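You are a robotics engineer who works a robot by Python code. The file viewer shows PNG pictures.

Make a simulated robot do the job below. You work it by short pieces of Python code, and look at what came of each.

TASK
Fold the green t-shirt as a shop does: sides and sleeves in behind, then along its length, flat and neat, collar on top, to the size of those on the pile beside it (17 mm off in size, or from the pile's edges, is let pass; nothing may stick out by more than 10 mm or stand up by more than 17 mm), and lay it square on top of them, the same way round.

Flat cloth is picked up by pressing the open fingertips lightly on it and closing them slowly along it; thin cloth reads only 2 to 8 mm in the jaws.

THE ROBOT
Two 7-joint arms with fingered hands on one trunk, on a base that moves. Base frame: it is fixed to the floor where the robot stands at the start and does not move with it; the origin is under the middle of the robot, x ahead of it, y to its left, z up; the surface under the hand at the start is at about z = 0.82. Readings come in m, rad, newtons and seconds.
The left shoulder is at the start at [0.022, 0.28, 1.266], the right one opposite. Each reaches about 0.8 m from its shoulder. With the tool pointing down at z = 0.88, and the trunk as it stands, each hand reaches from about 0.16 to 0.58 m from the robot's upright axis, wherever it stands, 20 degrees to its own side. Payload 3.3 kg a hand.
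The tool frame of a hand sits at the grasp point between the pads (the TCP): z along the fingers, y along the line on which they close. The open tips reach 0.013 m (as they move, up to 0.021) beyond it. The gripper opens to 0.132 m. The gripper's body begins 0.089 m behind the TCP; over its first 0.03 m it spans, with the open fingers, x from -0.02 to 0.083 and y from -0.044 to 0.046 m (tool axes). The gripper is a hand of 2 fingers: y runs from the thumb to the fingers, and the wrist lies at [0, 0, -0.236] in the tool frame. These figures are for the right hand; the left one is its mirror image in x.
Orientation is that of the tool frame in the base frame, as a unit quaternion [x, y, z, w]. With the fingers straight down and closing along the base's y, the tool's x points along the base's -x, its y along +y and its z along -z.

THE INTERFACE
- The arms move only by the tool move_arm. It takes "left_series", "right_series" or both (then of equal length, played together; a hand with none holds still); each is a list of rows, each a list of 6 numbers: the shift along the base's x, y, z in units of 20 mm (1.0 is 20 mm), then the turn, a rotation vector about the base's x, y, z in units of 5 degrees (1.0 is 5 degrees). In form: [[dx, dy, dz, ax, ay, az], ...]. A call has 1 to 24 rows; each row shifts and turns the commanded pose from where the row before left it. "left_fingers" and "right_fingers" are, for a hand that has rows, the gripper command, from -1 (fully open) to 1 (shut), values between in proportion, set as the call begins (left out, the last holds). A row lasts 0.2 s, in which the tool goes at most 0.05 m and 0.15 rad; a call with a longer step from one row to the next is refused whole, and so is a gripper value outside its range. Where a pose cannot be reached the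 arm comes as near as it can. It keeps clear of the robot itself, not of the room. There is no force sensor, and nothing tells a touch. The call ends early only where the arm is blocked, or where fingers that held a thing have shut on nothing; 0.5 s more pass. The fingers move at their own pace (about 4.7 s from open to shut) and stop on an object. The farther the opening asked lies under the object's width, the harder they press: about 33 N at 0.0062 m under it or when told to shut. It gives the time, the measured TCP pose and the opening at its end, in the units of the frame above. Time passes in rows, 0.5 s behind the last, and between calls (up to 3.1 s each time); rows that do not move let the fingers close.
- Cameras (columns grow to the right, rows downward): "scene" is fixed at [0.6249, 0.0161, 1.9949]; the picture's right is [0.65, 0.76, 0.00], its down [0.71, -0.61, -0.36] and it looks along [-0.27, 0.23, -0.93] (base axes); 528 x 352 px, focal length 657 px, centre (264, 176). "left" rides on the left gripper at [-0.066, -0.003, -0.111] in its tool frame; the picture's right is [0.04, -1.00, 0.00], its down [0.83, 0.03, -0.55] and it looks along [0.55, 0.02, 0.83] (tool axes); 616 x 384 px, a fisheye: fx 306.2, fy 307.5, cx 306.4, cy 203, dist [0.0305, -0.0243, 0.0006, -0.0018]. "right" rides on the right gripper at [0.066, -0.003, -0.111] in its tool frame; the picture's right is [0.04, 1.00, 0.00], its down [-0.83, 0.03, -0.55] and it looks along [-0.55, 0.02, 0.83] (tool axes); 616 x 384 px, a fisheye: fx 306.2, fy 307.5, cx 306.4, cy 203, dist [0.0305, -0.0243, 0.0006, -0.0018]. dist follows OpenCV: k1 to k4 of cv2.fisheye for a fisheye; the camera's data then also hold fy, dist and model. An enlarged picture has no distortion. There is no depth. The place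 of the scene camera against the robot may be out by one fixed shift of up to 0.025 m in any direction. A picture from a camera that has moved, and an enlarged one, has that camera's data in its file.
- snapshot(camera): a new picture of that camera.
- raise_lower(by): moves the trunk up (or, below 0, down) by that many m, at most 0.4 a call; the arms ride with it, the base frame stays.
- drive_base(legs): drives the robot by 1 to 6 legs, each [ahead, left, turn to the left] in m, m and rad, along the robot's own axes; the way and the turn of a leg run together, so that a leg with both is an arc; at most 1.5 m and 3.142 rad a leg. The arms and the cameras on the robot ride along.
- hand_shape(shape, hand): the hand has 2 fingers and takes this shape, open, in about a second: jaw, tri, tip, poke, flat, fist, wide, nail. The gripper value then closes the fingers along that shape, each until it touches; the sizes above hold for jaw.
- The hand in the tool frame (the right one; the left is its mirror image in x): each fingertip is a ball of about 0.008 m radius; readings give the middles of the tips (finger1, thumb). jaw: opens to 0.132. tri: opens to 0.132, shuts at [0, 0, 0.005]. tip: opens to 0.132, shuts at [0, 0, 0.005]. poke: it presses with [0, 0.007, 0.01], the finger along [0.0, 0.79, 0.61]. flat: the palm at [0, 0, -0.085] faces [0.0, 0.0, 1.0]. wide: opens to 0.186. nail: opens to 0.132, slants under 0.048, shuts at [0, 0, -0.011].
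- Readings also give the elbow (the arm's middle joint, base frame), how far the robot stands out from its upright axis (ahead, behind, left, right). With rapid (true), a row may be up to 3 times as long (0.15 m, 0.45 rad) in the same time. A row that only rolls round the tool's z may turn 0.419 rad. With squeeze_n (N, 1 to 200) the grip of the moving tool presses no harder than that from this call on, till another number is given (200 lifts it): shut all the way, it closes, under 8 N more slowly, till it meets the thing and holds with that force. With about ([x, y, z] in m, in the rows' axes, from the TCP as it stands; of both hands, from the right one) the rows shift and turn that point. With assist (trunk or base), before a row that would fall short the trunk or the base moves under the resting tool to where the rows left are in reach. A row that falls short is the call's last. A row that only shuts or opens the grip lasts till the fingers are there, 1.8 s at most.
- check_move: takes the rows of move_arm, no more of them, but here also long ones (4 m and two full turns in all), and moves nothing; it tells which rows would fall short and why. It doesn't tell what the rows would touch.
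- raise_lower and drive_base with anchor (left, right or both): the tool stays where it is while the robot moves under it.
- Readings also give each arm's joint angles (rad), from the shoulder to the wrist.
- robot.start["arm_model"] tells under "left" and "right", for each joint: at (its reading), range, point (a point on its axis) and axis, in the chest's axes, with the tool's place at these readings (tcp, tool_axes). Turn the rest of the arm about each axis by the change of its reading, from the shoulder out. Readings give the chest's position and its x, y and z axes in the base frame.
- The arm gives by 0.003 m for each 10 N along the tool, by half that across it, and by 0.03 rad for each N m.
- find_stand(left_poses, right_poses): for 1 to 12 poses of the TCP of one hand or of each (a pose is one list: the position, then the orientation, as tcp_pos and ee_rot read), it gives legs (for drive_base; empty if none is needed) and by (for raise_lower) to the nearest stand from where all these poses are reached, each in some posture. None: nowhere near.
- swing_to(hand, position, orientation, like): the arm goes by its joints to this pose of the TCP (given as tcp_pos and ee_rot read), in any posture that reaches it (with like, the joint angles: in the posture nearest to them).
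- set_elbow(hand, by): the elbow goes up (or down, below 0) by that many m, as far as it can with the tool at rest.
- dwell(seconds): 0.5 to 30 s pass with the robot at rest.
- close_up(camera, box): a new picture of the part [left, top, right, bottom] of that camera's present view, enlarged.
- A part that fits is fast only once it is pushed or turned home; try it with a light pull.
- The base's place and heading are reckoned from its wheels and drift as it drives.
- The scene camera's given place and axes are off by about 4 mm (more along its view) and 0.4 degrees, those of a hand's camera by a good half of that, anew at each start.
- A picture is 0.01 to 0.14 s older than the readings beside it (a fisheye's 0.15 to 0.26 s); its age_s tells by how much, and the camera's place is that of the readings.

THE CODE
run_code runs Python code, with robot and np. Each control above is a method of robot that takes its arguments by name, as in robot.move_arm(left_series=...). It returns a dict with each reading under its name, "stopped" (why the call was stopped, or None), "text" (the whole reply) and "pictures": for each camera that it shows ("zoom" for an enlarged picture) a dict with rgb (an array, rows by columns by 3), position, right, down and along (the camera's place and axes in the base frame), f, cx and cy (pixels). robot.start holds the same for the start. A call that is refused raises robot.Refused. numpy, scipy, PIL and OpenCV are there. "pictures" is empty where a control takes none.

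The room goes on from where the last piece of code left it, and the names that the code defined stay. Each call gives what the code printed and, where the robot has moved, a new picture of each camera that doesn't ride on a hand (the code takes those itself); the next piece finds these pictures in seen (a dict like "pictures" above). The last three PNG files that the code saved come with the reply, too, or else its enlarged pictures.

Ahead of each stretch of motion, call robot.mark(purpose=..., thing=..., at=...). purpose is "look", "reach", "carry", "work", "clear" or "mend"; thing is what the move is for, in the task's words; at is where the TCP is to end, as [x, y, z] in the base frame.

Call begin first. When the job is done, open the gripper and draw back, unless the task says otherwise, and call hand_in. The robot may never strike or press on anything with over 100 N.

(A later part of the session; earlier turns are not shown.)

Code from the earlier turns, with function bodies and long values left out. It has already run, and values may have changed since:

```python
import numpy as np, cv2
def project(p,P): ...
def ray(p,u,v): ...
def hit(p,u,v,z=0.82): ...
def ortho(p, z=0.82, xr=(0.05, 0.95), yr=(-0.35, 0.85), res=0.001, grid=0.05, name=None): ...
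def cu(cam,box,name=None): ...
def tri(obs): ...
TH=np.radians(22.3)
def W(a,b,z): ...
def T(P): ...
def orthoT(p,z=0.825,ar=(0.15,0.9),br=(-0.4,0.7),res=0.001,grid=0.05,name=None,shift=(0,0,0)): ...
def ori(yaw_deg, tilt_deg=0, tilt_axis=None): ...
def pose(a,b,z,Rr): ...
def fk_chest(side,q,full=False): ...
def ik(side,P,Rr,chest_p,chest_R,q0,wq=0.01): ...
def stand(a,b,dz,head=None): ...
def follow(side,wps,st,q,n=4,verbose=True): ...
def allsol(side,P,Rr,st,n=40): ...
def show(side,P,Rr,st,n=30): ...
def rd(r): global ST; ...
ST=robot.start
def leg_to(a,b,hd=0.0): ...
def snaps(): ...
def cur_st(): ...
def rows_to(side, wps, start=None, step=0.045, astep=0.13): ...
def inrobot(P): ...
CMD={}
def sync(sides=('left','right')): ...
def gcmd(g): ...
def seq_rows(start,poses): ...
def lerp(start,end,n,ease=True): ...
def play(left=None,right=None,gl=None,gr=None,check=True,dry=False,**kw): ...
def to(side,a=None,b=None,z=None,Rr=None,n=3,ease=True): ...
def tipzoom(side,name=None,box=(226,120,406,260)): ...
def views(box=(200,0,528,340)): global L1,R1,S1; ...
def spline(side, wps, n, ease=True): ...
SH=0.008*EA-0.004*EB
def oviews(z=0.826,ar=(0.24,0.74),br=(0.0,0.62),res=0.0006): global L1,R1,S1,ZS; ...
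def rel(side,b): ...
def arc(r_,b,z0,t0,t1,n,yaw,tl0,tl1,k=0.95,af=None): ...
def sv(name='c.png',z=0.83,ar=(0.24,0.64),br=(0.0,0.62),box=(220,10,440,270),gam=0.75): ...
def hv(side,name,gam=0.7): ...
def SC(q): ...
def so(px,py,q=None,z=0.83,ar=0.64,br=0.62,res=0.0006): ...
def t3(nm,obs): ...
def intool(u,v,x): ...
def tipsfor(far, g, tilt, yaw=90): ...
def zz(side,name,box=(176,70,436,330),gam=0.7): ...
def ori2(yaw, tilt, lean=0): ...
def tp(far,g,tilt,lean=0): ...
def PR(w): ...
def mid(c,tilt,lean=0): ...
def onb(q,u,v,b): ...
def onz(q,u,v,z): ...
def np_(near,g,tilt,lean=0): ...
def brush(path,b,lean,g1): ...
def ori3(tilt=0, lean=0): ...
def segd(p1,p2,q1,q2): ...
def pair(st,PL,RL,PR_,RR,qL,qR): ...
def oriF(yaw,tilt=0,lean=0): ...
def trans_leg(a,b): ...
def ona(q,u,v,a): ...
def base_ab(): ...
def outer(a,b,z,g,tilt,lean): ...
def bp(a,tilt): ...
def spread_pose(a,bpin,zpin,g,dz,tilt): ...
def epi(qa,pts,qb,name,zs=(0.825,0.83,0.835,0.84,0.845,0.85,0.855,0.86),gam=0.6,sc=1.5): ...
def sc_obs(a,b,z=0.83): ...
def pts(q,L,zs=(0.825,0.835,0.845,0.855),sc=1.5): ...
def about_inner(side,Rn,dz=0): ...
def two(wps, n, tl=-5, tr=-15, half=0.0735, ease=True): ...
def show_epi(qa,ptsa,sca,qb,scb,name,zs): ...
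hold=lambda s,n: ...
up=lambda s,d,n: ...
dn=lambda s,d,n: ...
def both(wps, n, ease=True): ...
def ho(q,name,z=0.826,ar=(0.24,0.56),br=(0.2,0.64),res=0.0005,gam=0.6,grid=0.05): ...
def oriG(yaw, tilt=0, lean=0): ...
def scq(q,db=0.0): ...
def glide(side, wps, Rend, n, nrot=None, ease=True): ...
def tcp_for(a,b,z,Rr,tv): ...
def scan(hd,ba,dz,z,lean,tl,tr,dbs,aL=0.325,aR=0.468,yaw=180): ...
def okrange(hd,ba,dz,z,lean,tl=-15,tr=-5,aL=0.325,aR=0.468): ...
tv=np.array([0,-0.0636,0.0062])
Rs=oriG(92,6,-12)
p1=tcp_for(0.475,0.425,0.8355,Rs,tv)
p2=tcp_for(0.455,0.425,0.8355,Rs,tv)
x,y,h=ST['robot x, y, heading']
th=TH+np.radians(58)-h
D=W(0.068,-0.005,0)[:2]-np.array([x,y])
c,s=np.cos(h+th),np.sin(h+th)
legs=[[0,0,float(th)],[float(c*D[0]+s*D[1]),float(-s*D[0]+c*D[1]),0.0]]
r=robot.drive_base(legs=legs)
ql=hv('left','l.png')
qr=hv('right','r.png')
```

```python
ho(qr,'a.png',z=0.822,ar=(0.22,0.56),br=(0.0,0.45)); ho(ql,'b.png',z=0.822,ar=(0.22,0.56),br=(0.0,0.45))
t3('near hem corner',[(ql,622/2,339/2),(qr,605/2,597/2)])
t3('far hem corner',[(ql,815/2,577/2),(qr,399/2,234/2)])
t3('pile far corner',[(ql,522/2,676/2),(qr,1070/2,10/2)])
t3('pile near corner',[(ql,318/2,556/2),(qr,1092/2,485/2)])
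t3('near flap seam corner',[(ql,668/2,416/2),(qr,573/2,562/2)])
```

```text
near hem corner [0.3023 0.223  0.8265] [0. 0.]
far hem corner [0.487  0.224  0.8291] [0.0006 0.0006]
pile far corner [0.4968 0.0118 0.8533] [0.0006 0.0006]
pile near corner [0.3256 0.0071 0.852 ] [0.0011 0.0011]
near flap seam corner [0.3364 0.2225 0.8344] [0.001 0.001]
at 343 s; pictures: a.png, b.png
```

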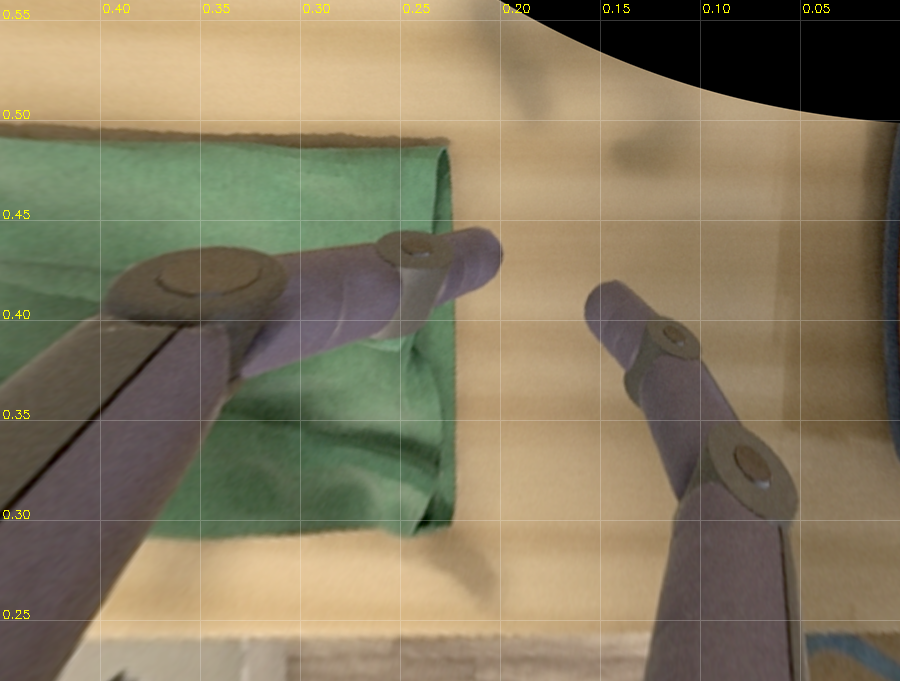

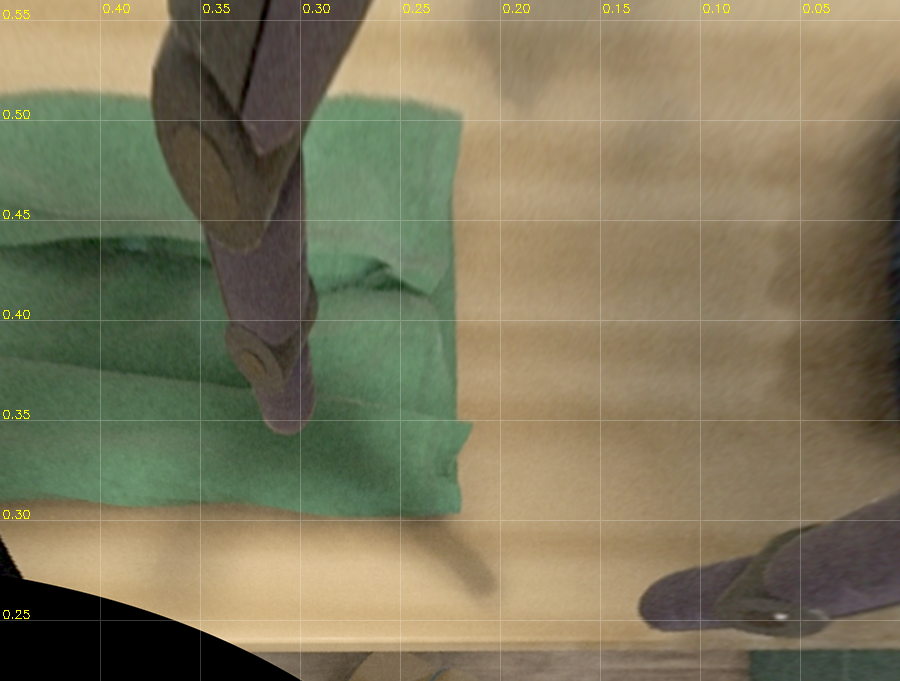

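```python
z1=zz('right','a.png',box=(235,235,325,325)); z2=zz('right','b.png',box=(170,95,270,195)); z3=zz('left','c.png',box=(295,135,395,235))
```

```text
at 343 s; pictures: a.png, b.png, c.png
```

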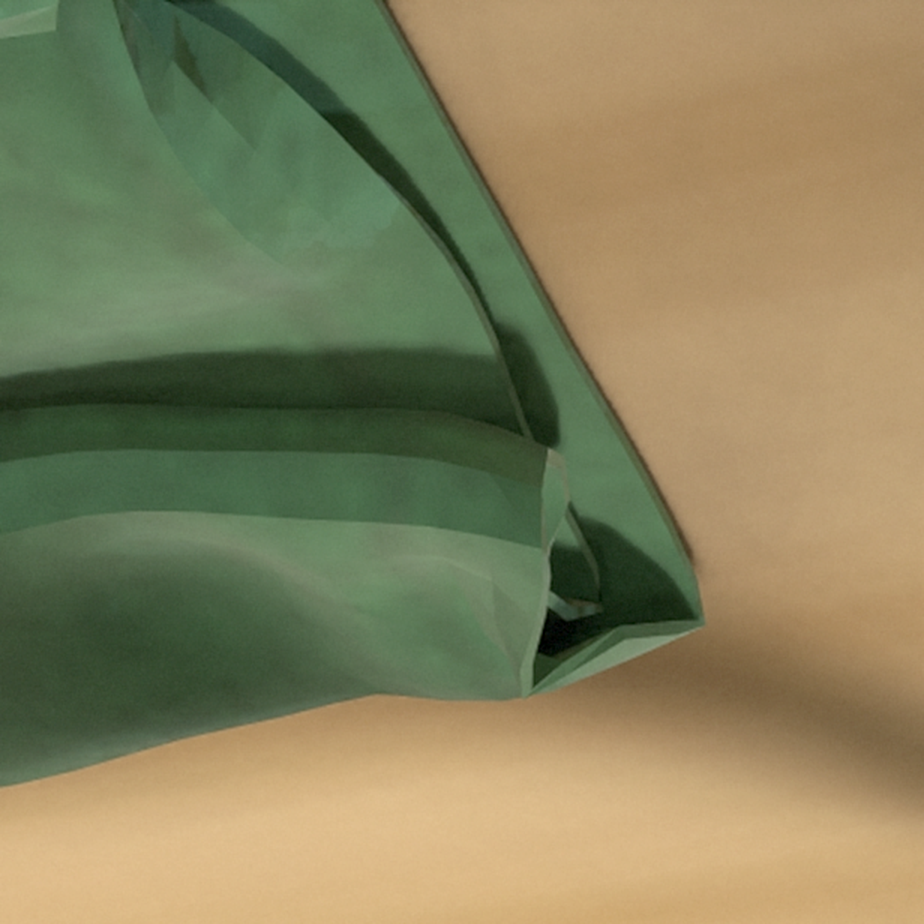

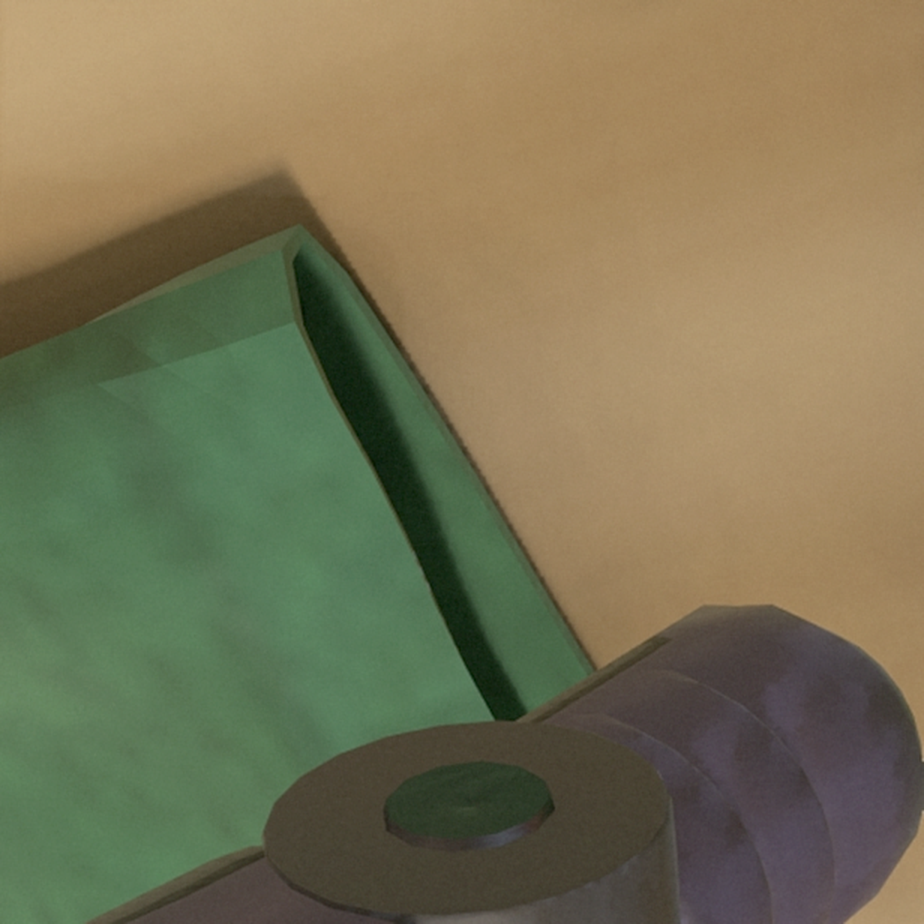

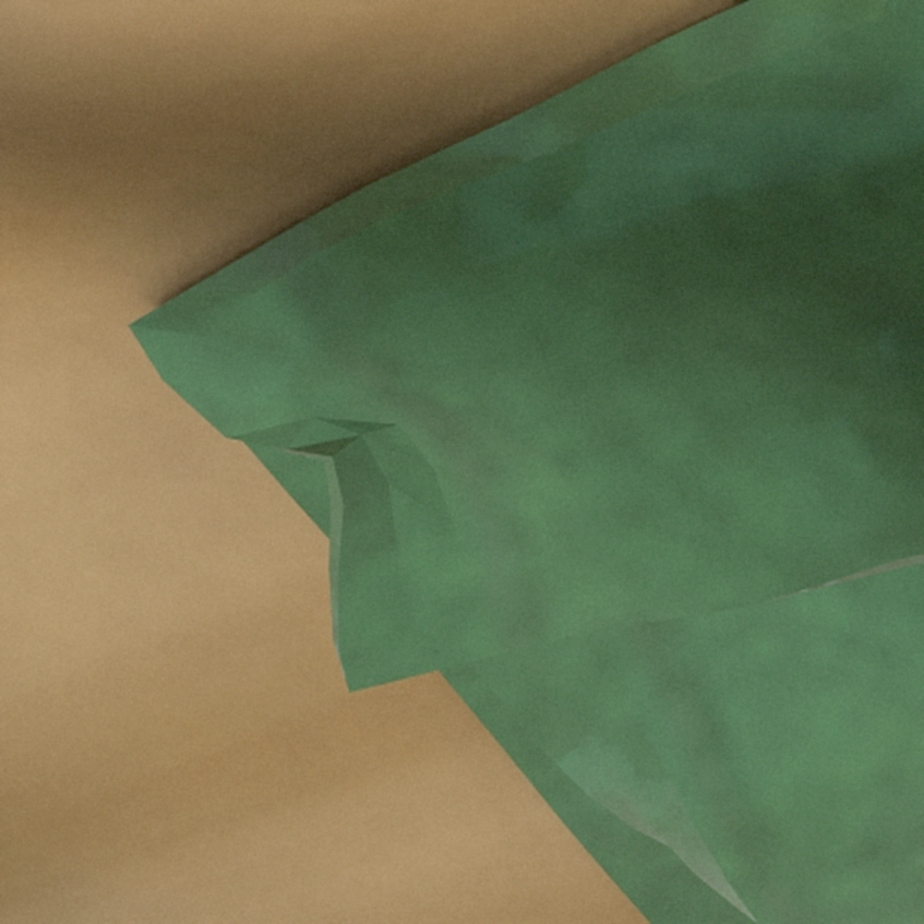

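```python
q0=dict(robot.start['pictures']['scene']); orthoT(q0,z=0.851,ar=(0.26,0.56),br=(-0.28,0.10),res=0.0005,name='a.png',shift=SH)
print(SH,T(np.array(SH)))
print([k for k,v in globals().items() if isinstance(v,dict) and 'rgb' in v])
z4=zz('right','b.png',box=(400,0,616,260)); ho(z4,'c.png',z=0.850,ar=(0.28,0.54),br=(-0.15,0.10))
```

```text
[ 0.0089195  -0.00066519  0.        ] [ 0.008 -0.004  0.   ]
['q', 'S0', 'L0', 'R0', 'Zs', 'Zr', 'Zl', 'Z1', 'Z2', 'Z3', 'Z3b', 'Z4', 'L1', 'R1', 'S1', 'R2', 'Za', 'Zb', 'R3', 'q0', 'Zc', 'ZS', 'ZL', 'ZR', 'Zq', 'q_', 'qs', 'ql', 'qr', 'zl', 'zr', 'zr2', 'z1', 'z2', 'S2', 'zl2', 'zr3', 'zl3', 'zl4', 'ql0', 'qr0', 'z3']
at 343 s; pictures: a.png, b.png, c.png
```

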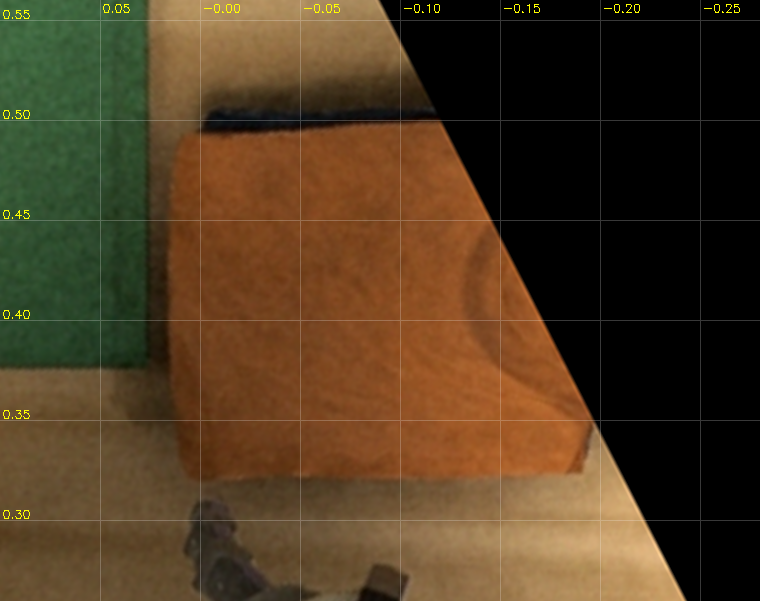

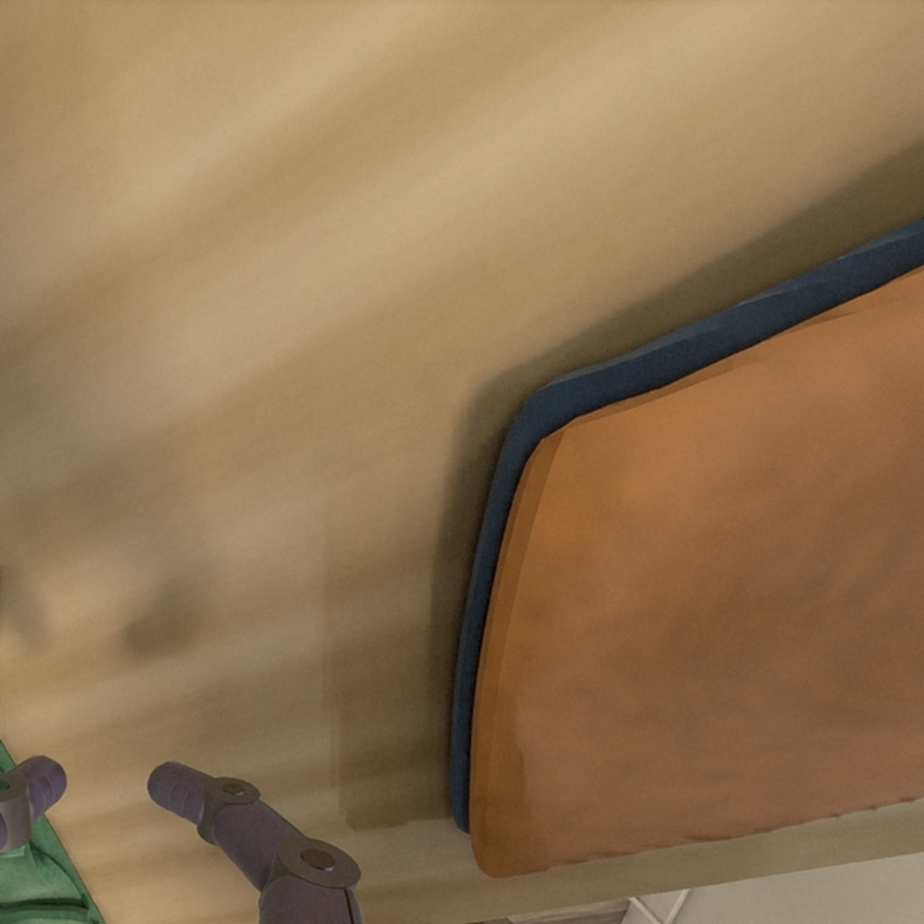

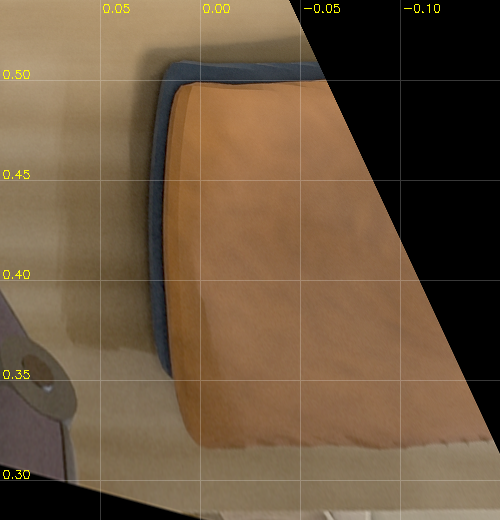

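```python
robot.mark(purpose='reach',thing='hem corners of the green t-shirt',at=W(0.467,0.235,0.855).tolist())
RL=oriF(180,-15,6); RR=oriF(180,-5,6)
L=glide('left',[(0.295,0.243,0.885),(0.319,0.235,0.858)],RL,14)
R=glide('right',[(0.461,0.205,0.888),(0.467,0.235,0.858)],RR,14)
play(L,R,gl=0.024,gr=0.024)
ql=hv('left','l.png'); qr=hv('right','r.png')
```

```text
left hand would fall short: row 14 (row 14: the arm would meet the robot's body; short by 0.003 m and 0.035 rad; the last pose is in reach with the trunk moved by -0.25 m; with assist the robot looks for a place from which the rows are in reach)
left fingertips at the last pose, as now bent (base frame): [[0.23, 0.282, 0.847], [0.182, 0.398, 0.86]]
right fingertips at the last pose, as now bent (base frame): [[0.35, 0.376, 0.851], [0.334, 0.416, 0.855]]
at 343 s; pictures: scene, l.png, r.png
```

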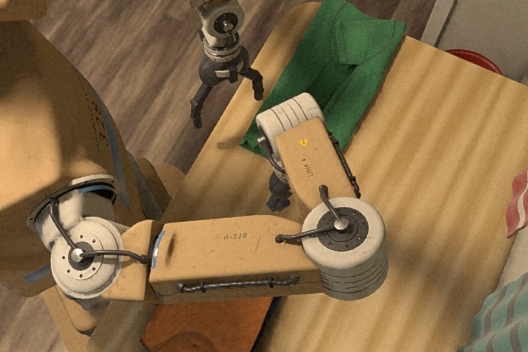

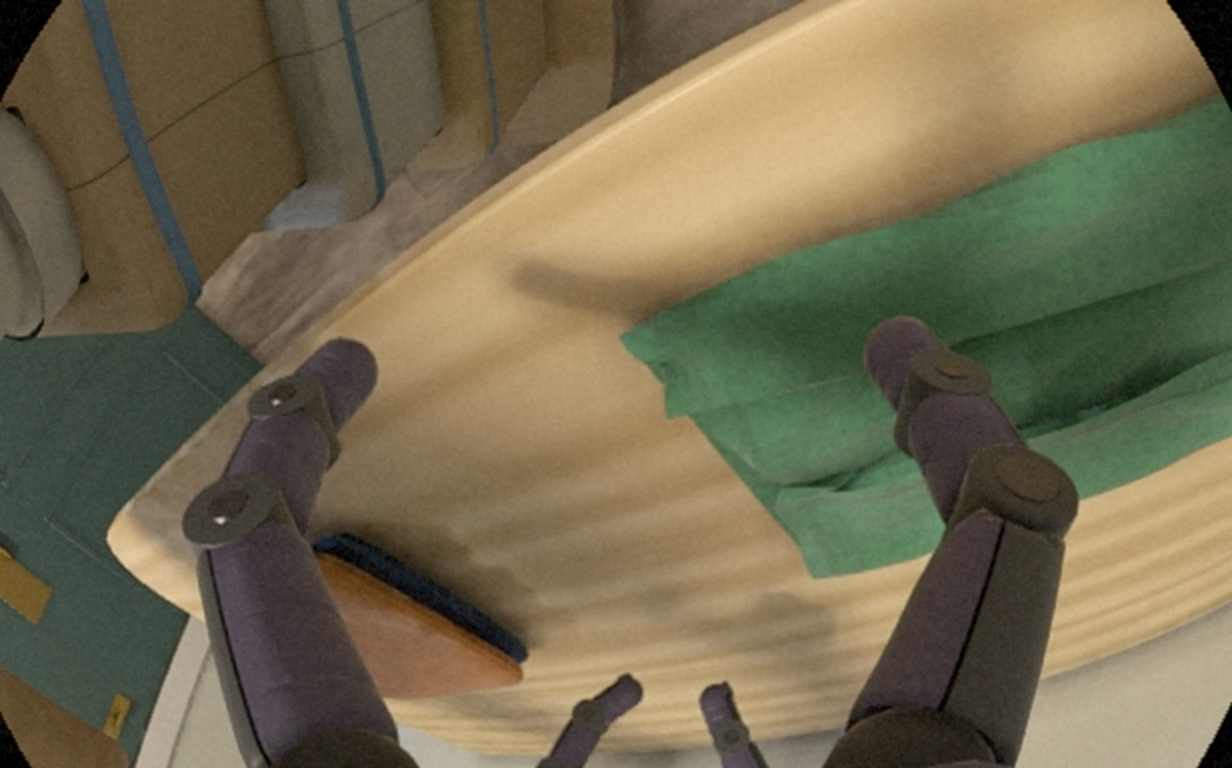

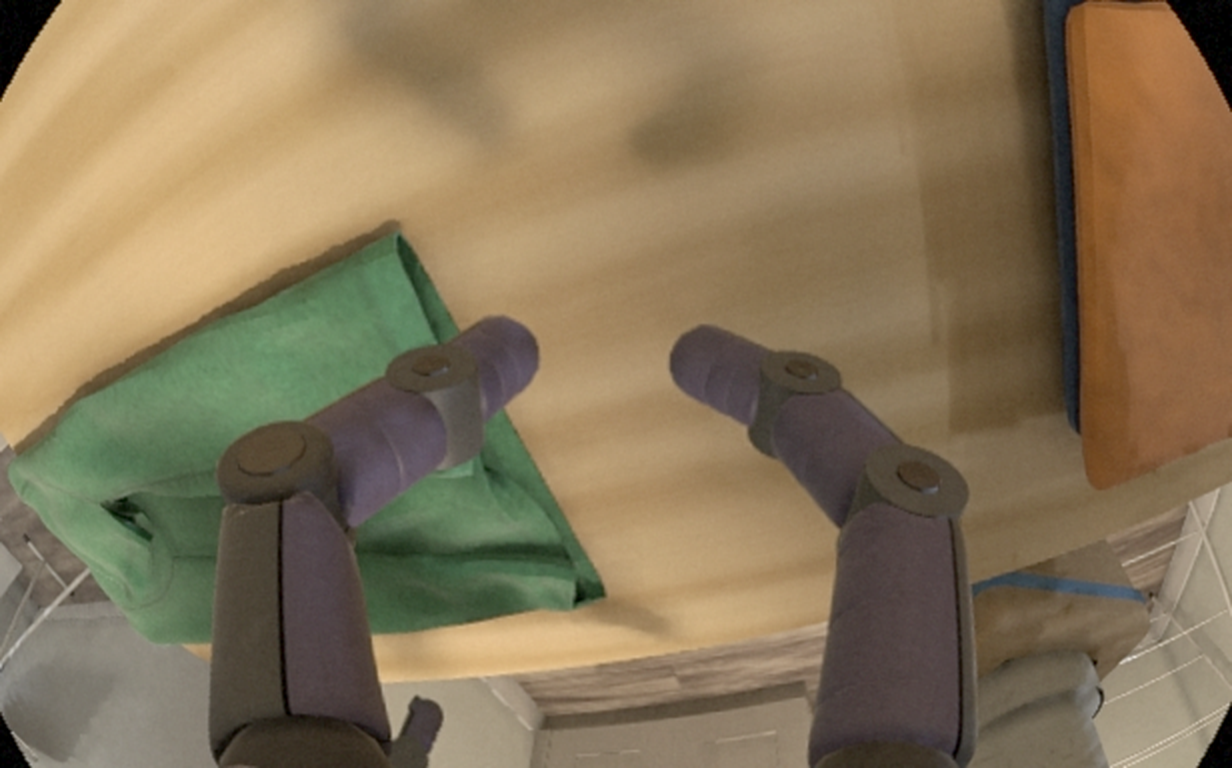

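```python
def chk(Ls,Rs_):
    c=robot.check_move(left_series=seq_rows(CMD['left'],Ls),right_series=seq_rows(CMD['right'],Rs_))
    t=c['text']; return 'OK' if 'every row is in reach' in t else ' | '.join(l[:130] for l in t.split('\n') if 'short' in l)
def PP(b,z,lean,tl,tr,aL=0.321,aR=0.467,dbL=0): return (W(aL,b+dbL,z),oriF(180,tl,lean)),(W(aR,b,z),oriF(180,tr,lean))
for tl,tr in ((-15,-2),(-18,-5),(-15,1),(-12,1),(-18,-2),(-12,-2)):
    for ln in (6,0):
        ps=[PP(0.235,0.858,ln,tl,tr),PP(0.235,0.835,ln,tl,tr),PP(0.245,0.835,ln,tl,tr),PP(0.29,0.89,3,tl,tr),PP(0.33,0.945,0,tl,tr)]
        print(tl,tr,ln,chk([p[0] for p in ps],[p[1] for p in ps]))
```

```text
-15 -2 6 left hand would fall short: row 1, 2 (row 1: the arm would meet the robot's body; short by 0.012 m and 0.105 rad; another posture 
-15 -2 0 OK
-18 -5 6 OK
-18 -5 0 OK
-15 1 6 left hand would fall short: row 1, 2 (row 1: the arm would meet the robot's body; short by 0.012 m and 0.105 rad; another posture 
-15 1 0 OK
-12 1 6 left hand would fall short: row 1, 2, 3 (row 1: the arm would meet the robot's body; short by 0.017 m and 0.157 rad; another postu
-12 1 0 left hand would fall short: row 2 (row 2: the arm would meet the robot's body; short by 0.012 m and 0.0 rad; another posture of th
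-18 -2 6 OK
-18 -2 0 OK
-12 -2 6 left hand would fall short: row 1, 2, 3 (row 1: the arm would meet the robot's body; short by 0.017 m and 0.157 rad; another postu
-12 -2 0 left hand would fall short: row 2 (row 2: the arm would meet the robot's body; short by 0.012 m and 0.0 rad; another posture of th
at 343 s; pictures: scene
```

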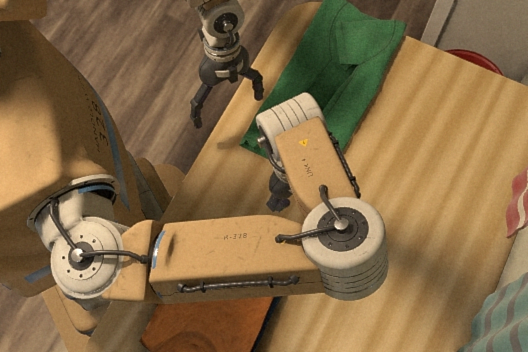

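```python
TL,TR=-19,-5
RL=oriF(180,TL,6); RR=oriF(180,TR,6)
L=glide('left',[(0.293,0.243,0.885),(0.314,0.235,0.858)],RL,14)
R=glide('right',[(0.461,0.205,0.888),(0.466,0.235,0.858)],RR,14)
play(L,R,gl=0.024,gr=0.024)
ql=hv('left','l.png'); qr=hv('right','r.png')
```

```text
left abz [0.3137 0.2352 0.8585] gap 0.0247 z-> [ 0.33  0.1  -0.94] y-> [-0.   -0.99 -0.1 ] q [ 1.66 -0.28 -1.91  1.6  -1.08 -0.27  0.85] elbow [0.08 0.34 1.22]
right abz [0.4654 0.2355 0.8578] gap 0.0242 z-> [ 0.08  0.11 -0.99] y-> [-0.   -0.99 -0.11] q [ 1.76  0.39 -2.06  1.76 -1.11 -0.06 -0.79] elbow [0.54 0.05 1.25]
base [ 0.0636 -0.0038] head 57.11 chest [0.073 0.003 1.212] t 346.1
  left meas-cmd [-0.0003  0.0002  0.0005] tips [[0.3153, 0.2155, 0.8518], [0.3155, 0.2557, 0.8566]] tool [[0.0, 0.0202, 0.005], [0.0004, -0.0203, 0.0043]]
  right meas-cmd [-0.0006  0.0005 -0.0002] tips [[0.4654, 0.2163, 0.8506], [0.4659, 0.2554, 0.8551]] tool [[-0.0003, 0.0199, 0.0051], [0.0001, -0.0195, 0.0048]]
at 346 s; pictures: scene, l.png, r.png
```

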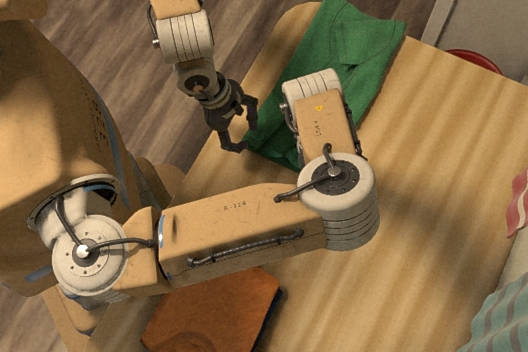

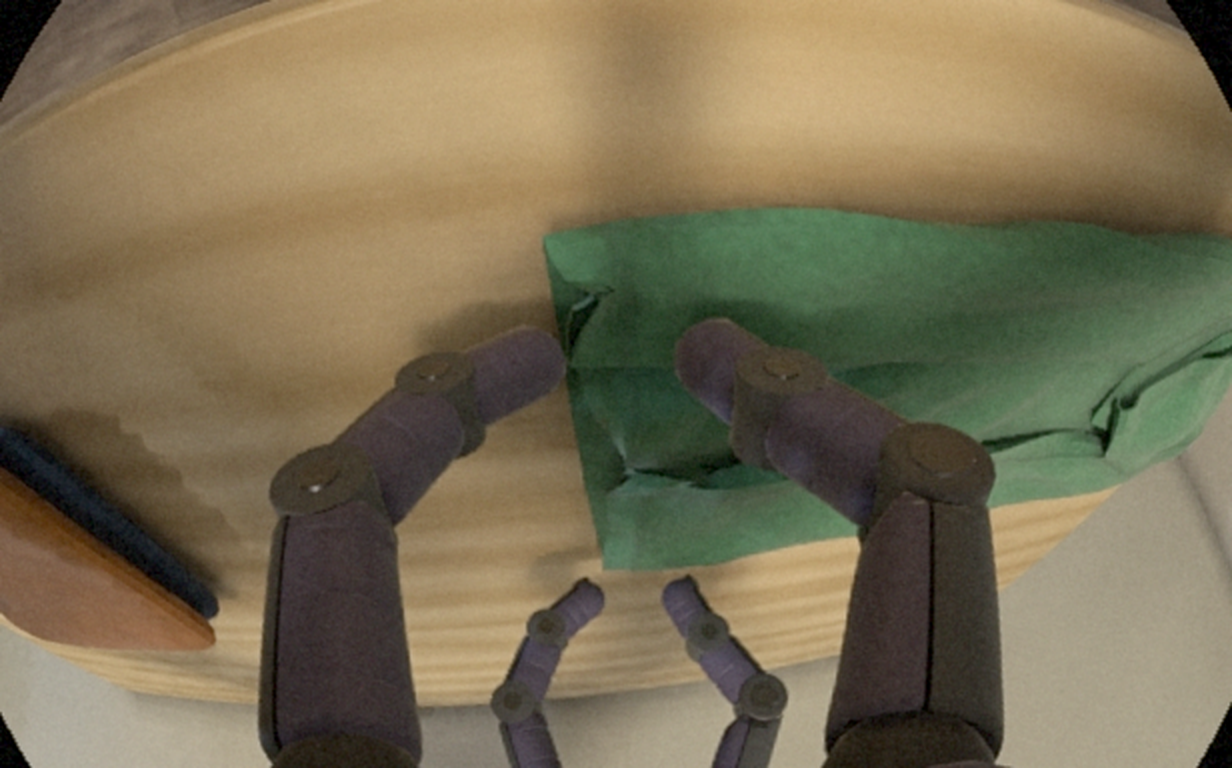

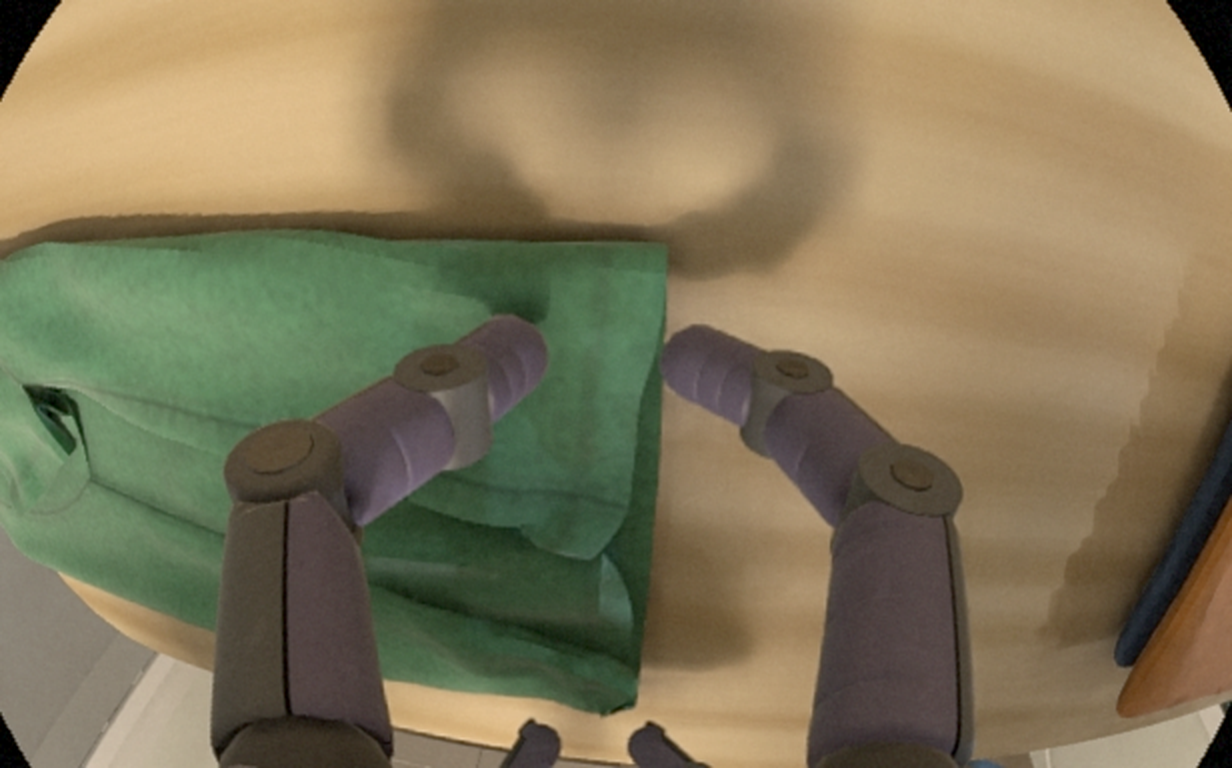

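```python
t3('near corner',[(ql,545/2,237/2),(qr,637/2,706/2)]); t3('far corner',[(ql,606/2,568/2),(qr,667/2,245/2)])
pts(ql,[('near edge at 30mm',660,218),('hem',566,360)],zs=(0.822,0.826,0.83),sc=2); pts(qr,[('far edge',550,241),('hem',660,420),('flap hem',640,420)],zs=(0.822,0.826,0.83),sc=2)
for nm,u,v in (('flap seam',634,500),('back hem',625,590)): print(nm,onz(qr,u/2,v/2,0.829).round(4))
```

```text
near corner [0.3003 0.2236 0.8254] [0.0004 0.0004]
far corner [0.487  0.2277 0.8299] [0.001 0.001]
near edge at 30mm [[0.301, 0.252], [0.298, 0.251], [0.295, 0.25]]
hem [[0.348, 0.225], [0.343, 0.225], [0.339, 0.225]]
far edge [[0.484, 0.256], [0.485, 0.256], [0.486, 0.255]]
hem [[0.435, 0.225], [0.437, 0.225], [0.44, 0.225]]
flap hem [[0.434, 0.231], [0.437, 0.231], [0.439, 0.23]]
flap seam [0.4114 0.2306 0.829 ]
back hem [0.3735 0.2315 0.829 ]
at 346 s; pictures: none, as the robot has not moved
```

```python
robot.mark(purpose='reach',thing='hem corners of the green t-shirt',at=W(0.467,0.244,0.835).tolist())
r=play(glide('left',[(0.3185,0.2355,0.8340)],RL,4),glide('right',[(0.467,0.236,0.8355)],RR,4))
if r:
    L=glide('left',[(0.3185,0.2445,0.8348)],RL,3,ease=False); R=glide('right',[(0.467,0.245,0.8362)],RR,3,ease=False)
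    r=play(L+[L[-1]]*3,R+[R[-1]]*3,gl=0,gr=0)
zl=zz('left','l.png',box=(230,100,390,260)); zr=zz('right','r.png',box=(230,100,390,260))
```

```text
left abz [0.3178 0.2352 0.8357] gap 0.0254 z-> [ 0.33  0.09 -0.94] y-> [-0.  -1.  -0.1] q [ 1.55 -0.29 -1.92  1.52 -1.06 -0.33  0.76] elbow [0.08 0.34 1.2 ]
right abz [0.4669 0.2365 0.8364] gap 0.0247 z-> [ 0.08  0.11 -0.99] y-> [-0.   -0.99 -0.11] q [ 1.7   0.38 -2.08  1.7  -1.07 -0.09 -0.83] elbow [0.54 0.05 1.23]
base [ 0.0636 -0.0038] head 57.11 chest [0.072 0.002 1.216] t 347.4
  left meas-cmd [-0.0007 -0.0003  0.0017] tips [[0.3195, 0.2162, 0.8302], [0.3196, 0.2558, 0.8338]] tool [[0.0004, 0.0194, 0.0039], [0.0004, -0.0203, 0.0043]]
  right meas-cmd [-0.0001  0.0005  0.0009] tips [[0.4671, 0.2185, 0.8292], [0.4674, 0.2564, 0.8337]] tool [[-0.0001, 0.0187, 0.0053], [0.0001, -0.0195, 0.0048]]
left abz [0.3189 0.2451 0.8366] gap 0.0 z-> [ 0.33  0.1  -0.94] y-> [-0.   -0.99 -0.1 ] q [ 1.56 -0.27 -1.92  1.51 -1.05 -0.32  0.74] elbow [0.08 0.34 1.2 ]
right abz [0.4673 0.246  0.8372] gap 0.0 z-> [ 0.08  0.11 -0.99] y-> [-0.   -0.99 -0.11] q [ 1.7   0.36 -2.08  1.66 -1.07 -0.08 -0.84] elbow [0.53 0.06 1.23]
base [ 0.0636 -0.0037] head 57.11 chest [0.072 0.003 1.216] t 349.2
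  left meas-cmd [0.0004 0.0006 0.0018] tips [[0.3208, 0.2361, 0.8306], [0.32, 0.2521, 0.833]] tool [[0.0002, 0.0096, 0.0054], [-0.0003, -0.0066, 0.0044]]
  right meas-cmd [0.0003 0.001  0.001 ] tips [[0.468, 0.2384, 0.8307], [0.4675, 0.2533, 0.8332]] tool [[0.0003, 0.0082, 0.0057], [-0.0002, -0.0068, 0.0048]]
at 351 s; pictures: scene, l.png, r.png
```

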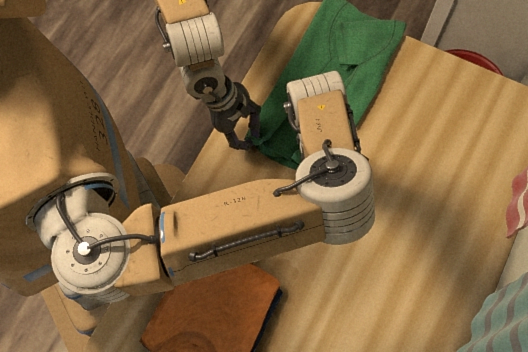

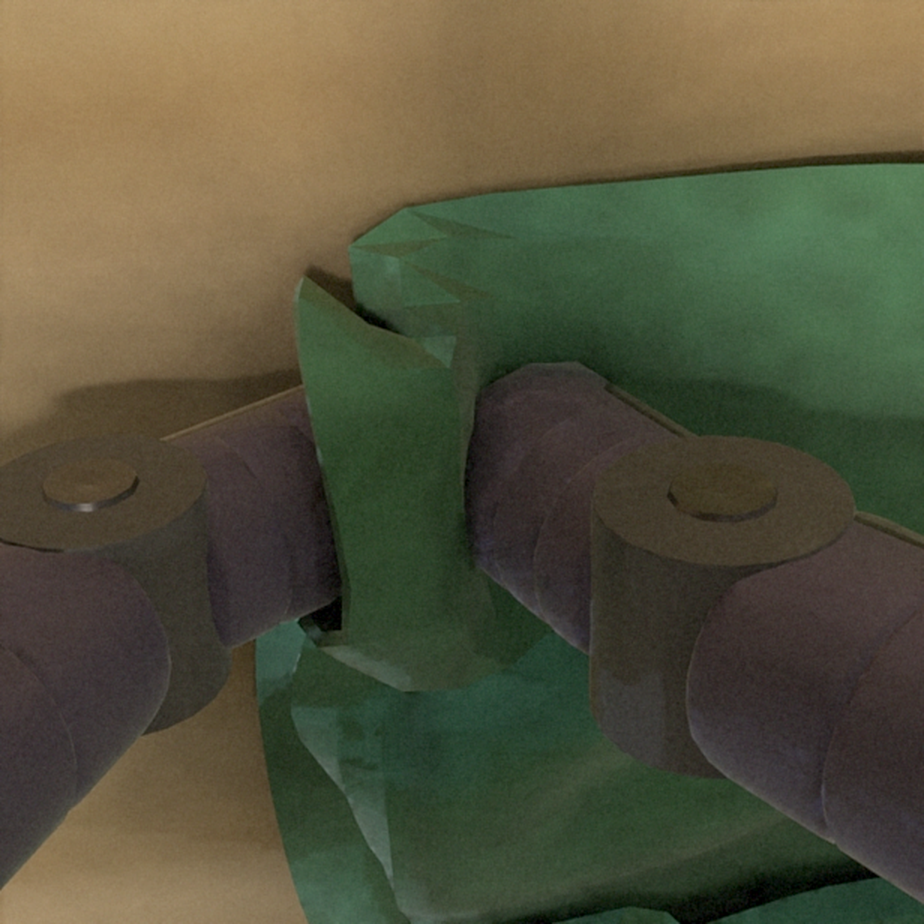

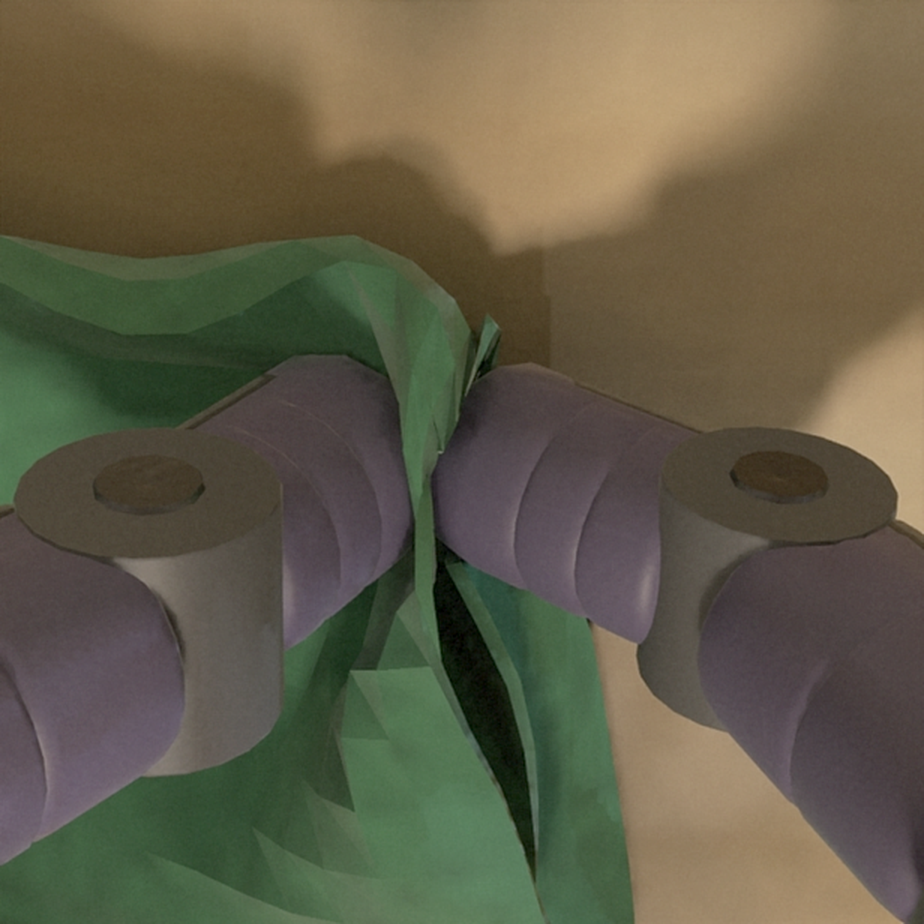

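```python
robot.mark(purpose='work',thing='fold the green t-shirt along its length',at=W(0.467,0.265,0.865).tolist())
RL0=oriF(180,TL,3); RR0=oriF(180,TR,3)
r=play(glide('left',[(0.3185,0.262,0.866)],RL0,4),glide('right',[(0.467,0.262,0.867)],RR0,4))
ql=hv('left','a.png'); zl=zz('left','l.png',box=(210,110,410,330)); zr=zz('right','r.png',box=(210,110,410,384))
```

```text
left abz [0.3181 0.2628 0.866 ] gap 0.0 z-> [ 0.32  0.05 -0.94] y-> [ 0.   -1.   -0.05] q [ 1.62 -0.19 -1.85  1.54 -1.07 -0.23  0.7 ] elbow [0.06 0.36 1.22]
right abz [0.4665 0.2636 0.8671] gap 0.0 z-> [ 0.08  0.05 -1.  ] y-> [-0.   -1.   -0.05] q [ 1.76  0.28 -2.05  1.54 -1.15  0.07 -0.87] elbow [0.52 0.07 1.25]
base [ 0.0636 -0.0038] head 57.11 chest [0.072 0.003 1.216] t 352.6
  left meas-cmd [-0.0004  0.0008  0.    ] tips [[0.3201, 0.2535, 0.8604], [0.3193, 0.2697, 0.8621]] tool [[0.0002, 0.0096, 0.0054], [-0.0003, -0.0066, 0.0044]]
  right meas-cmd [-0.0005  0.0016  0.0001] tips [[0.4668, 0.2566, 0.8601], [0.4668, 0.2664, 0.8632]] tool [[-0.0002, 0.0074, 0.0066], [-0.0001, -0.0026, 0.004]]
at 353 s; pictures: scene, a.png, l.png, r.png
```

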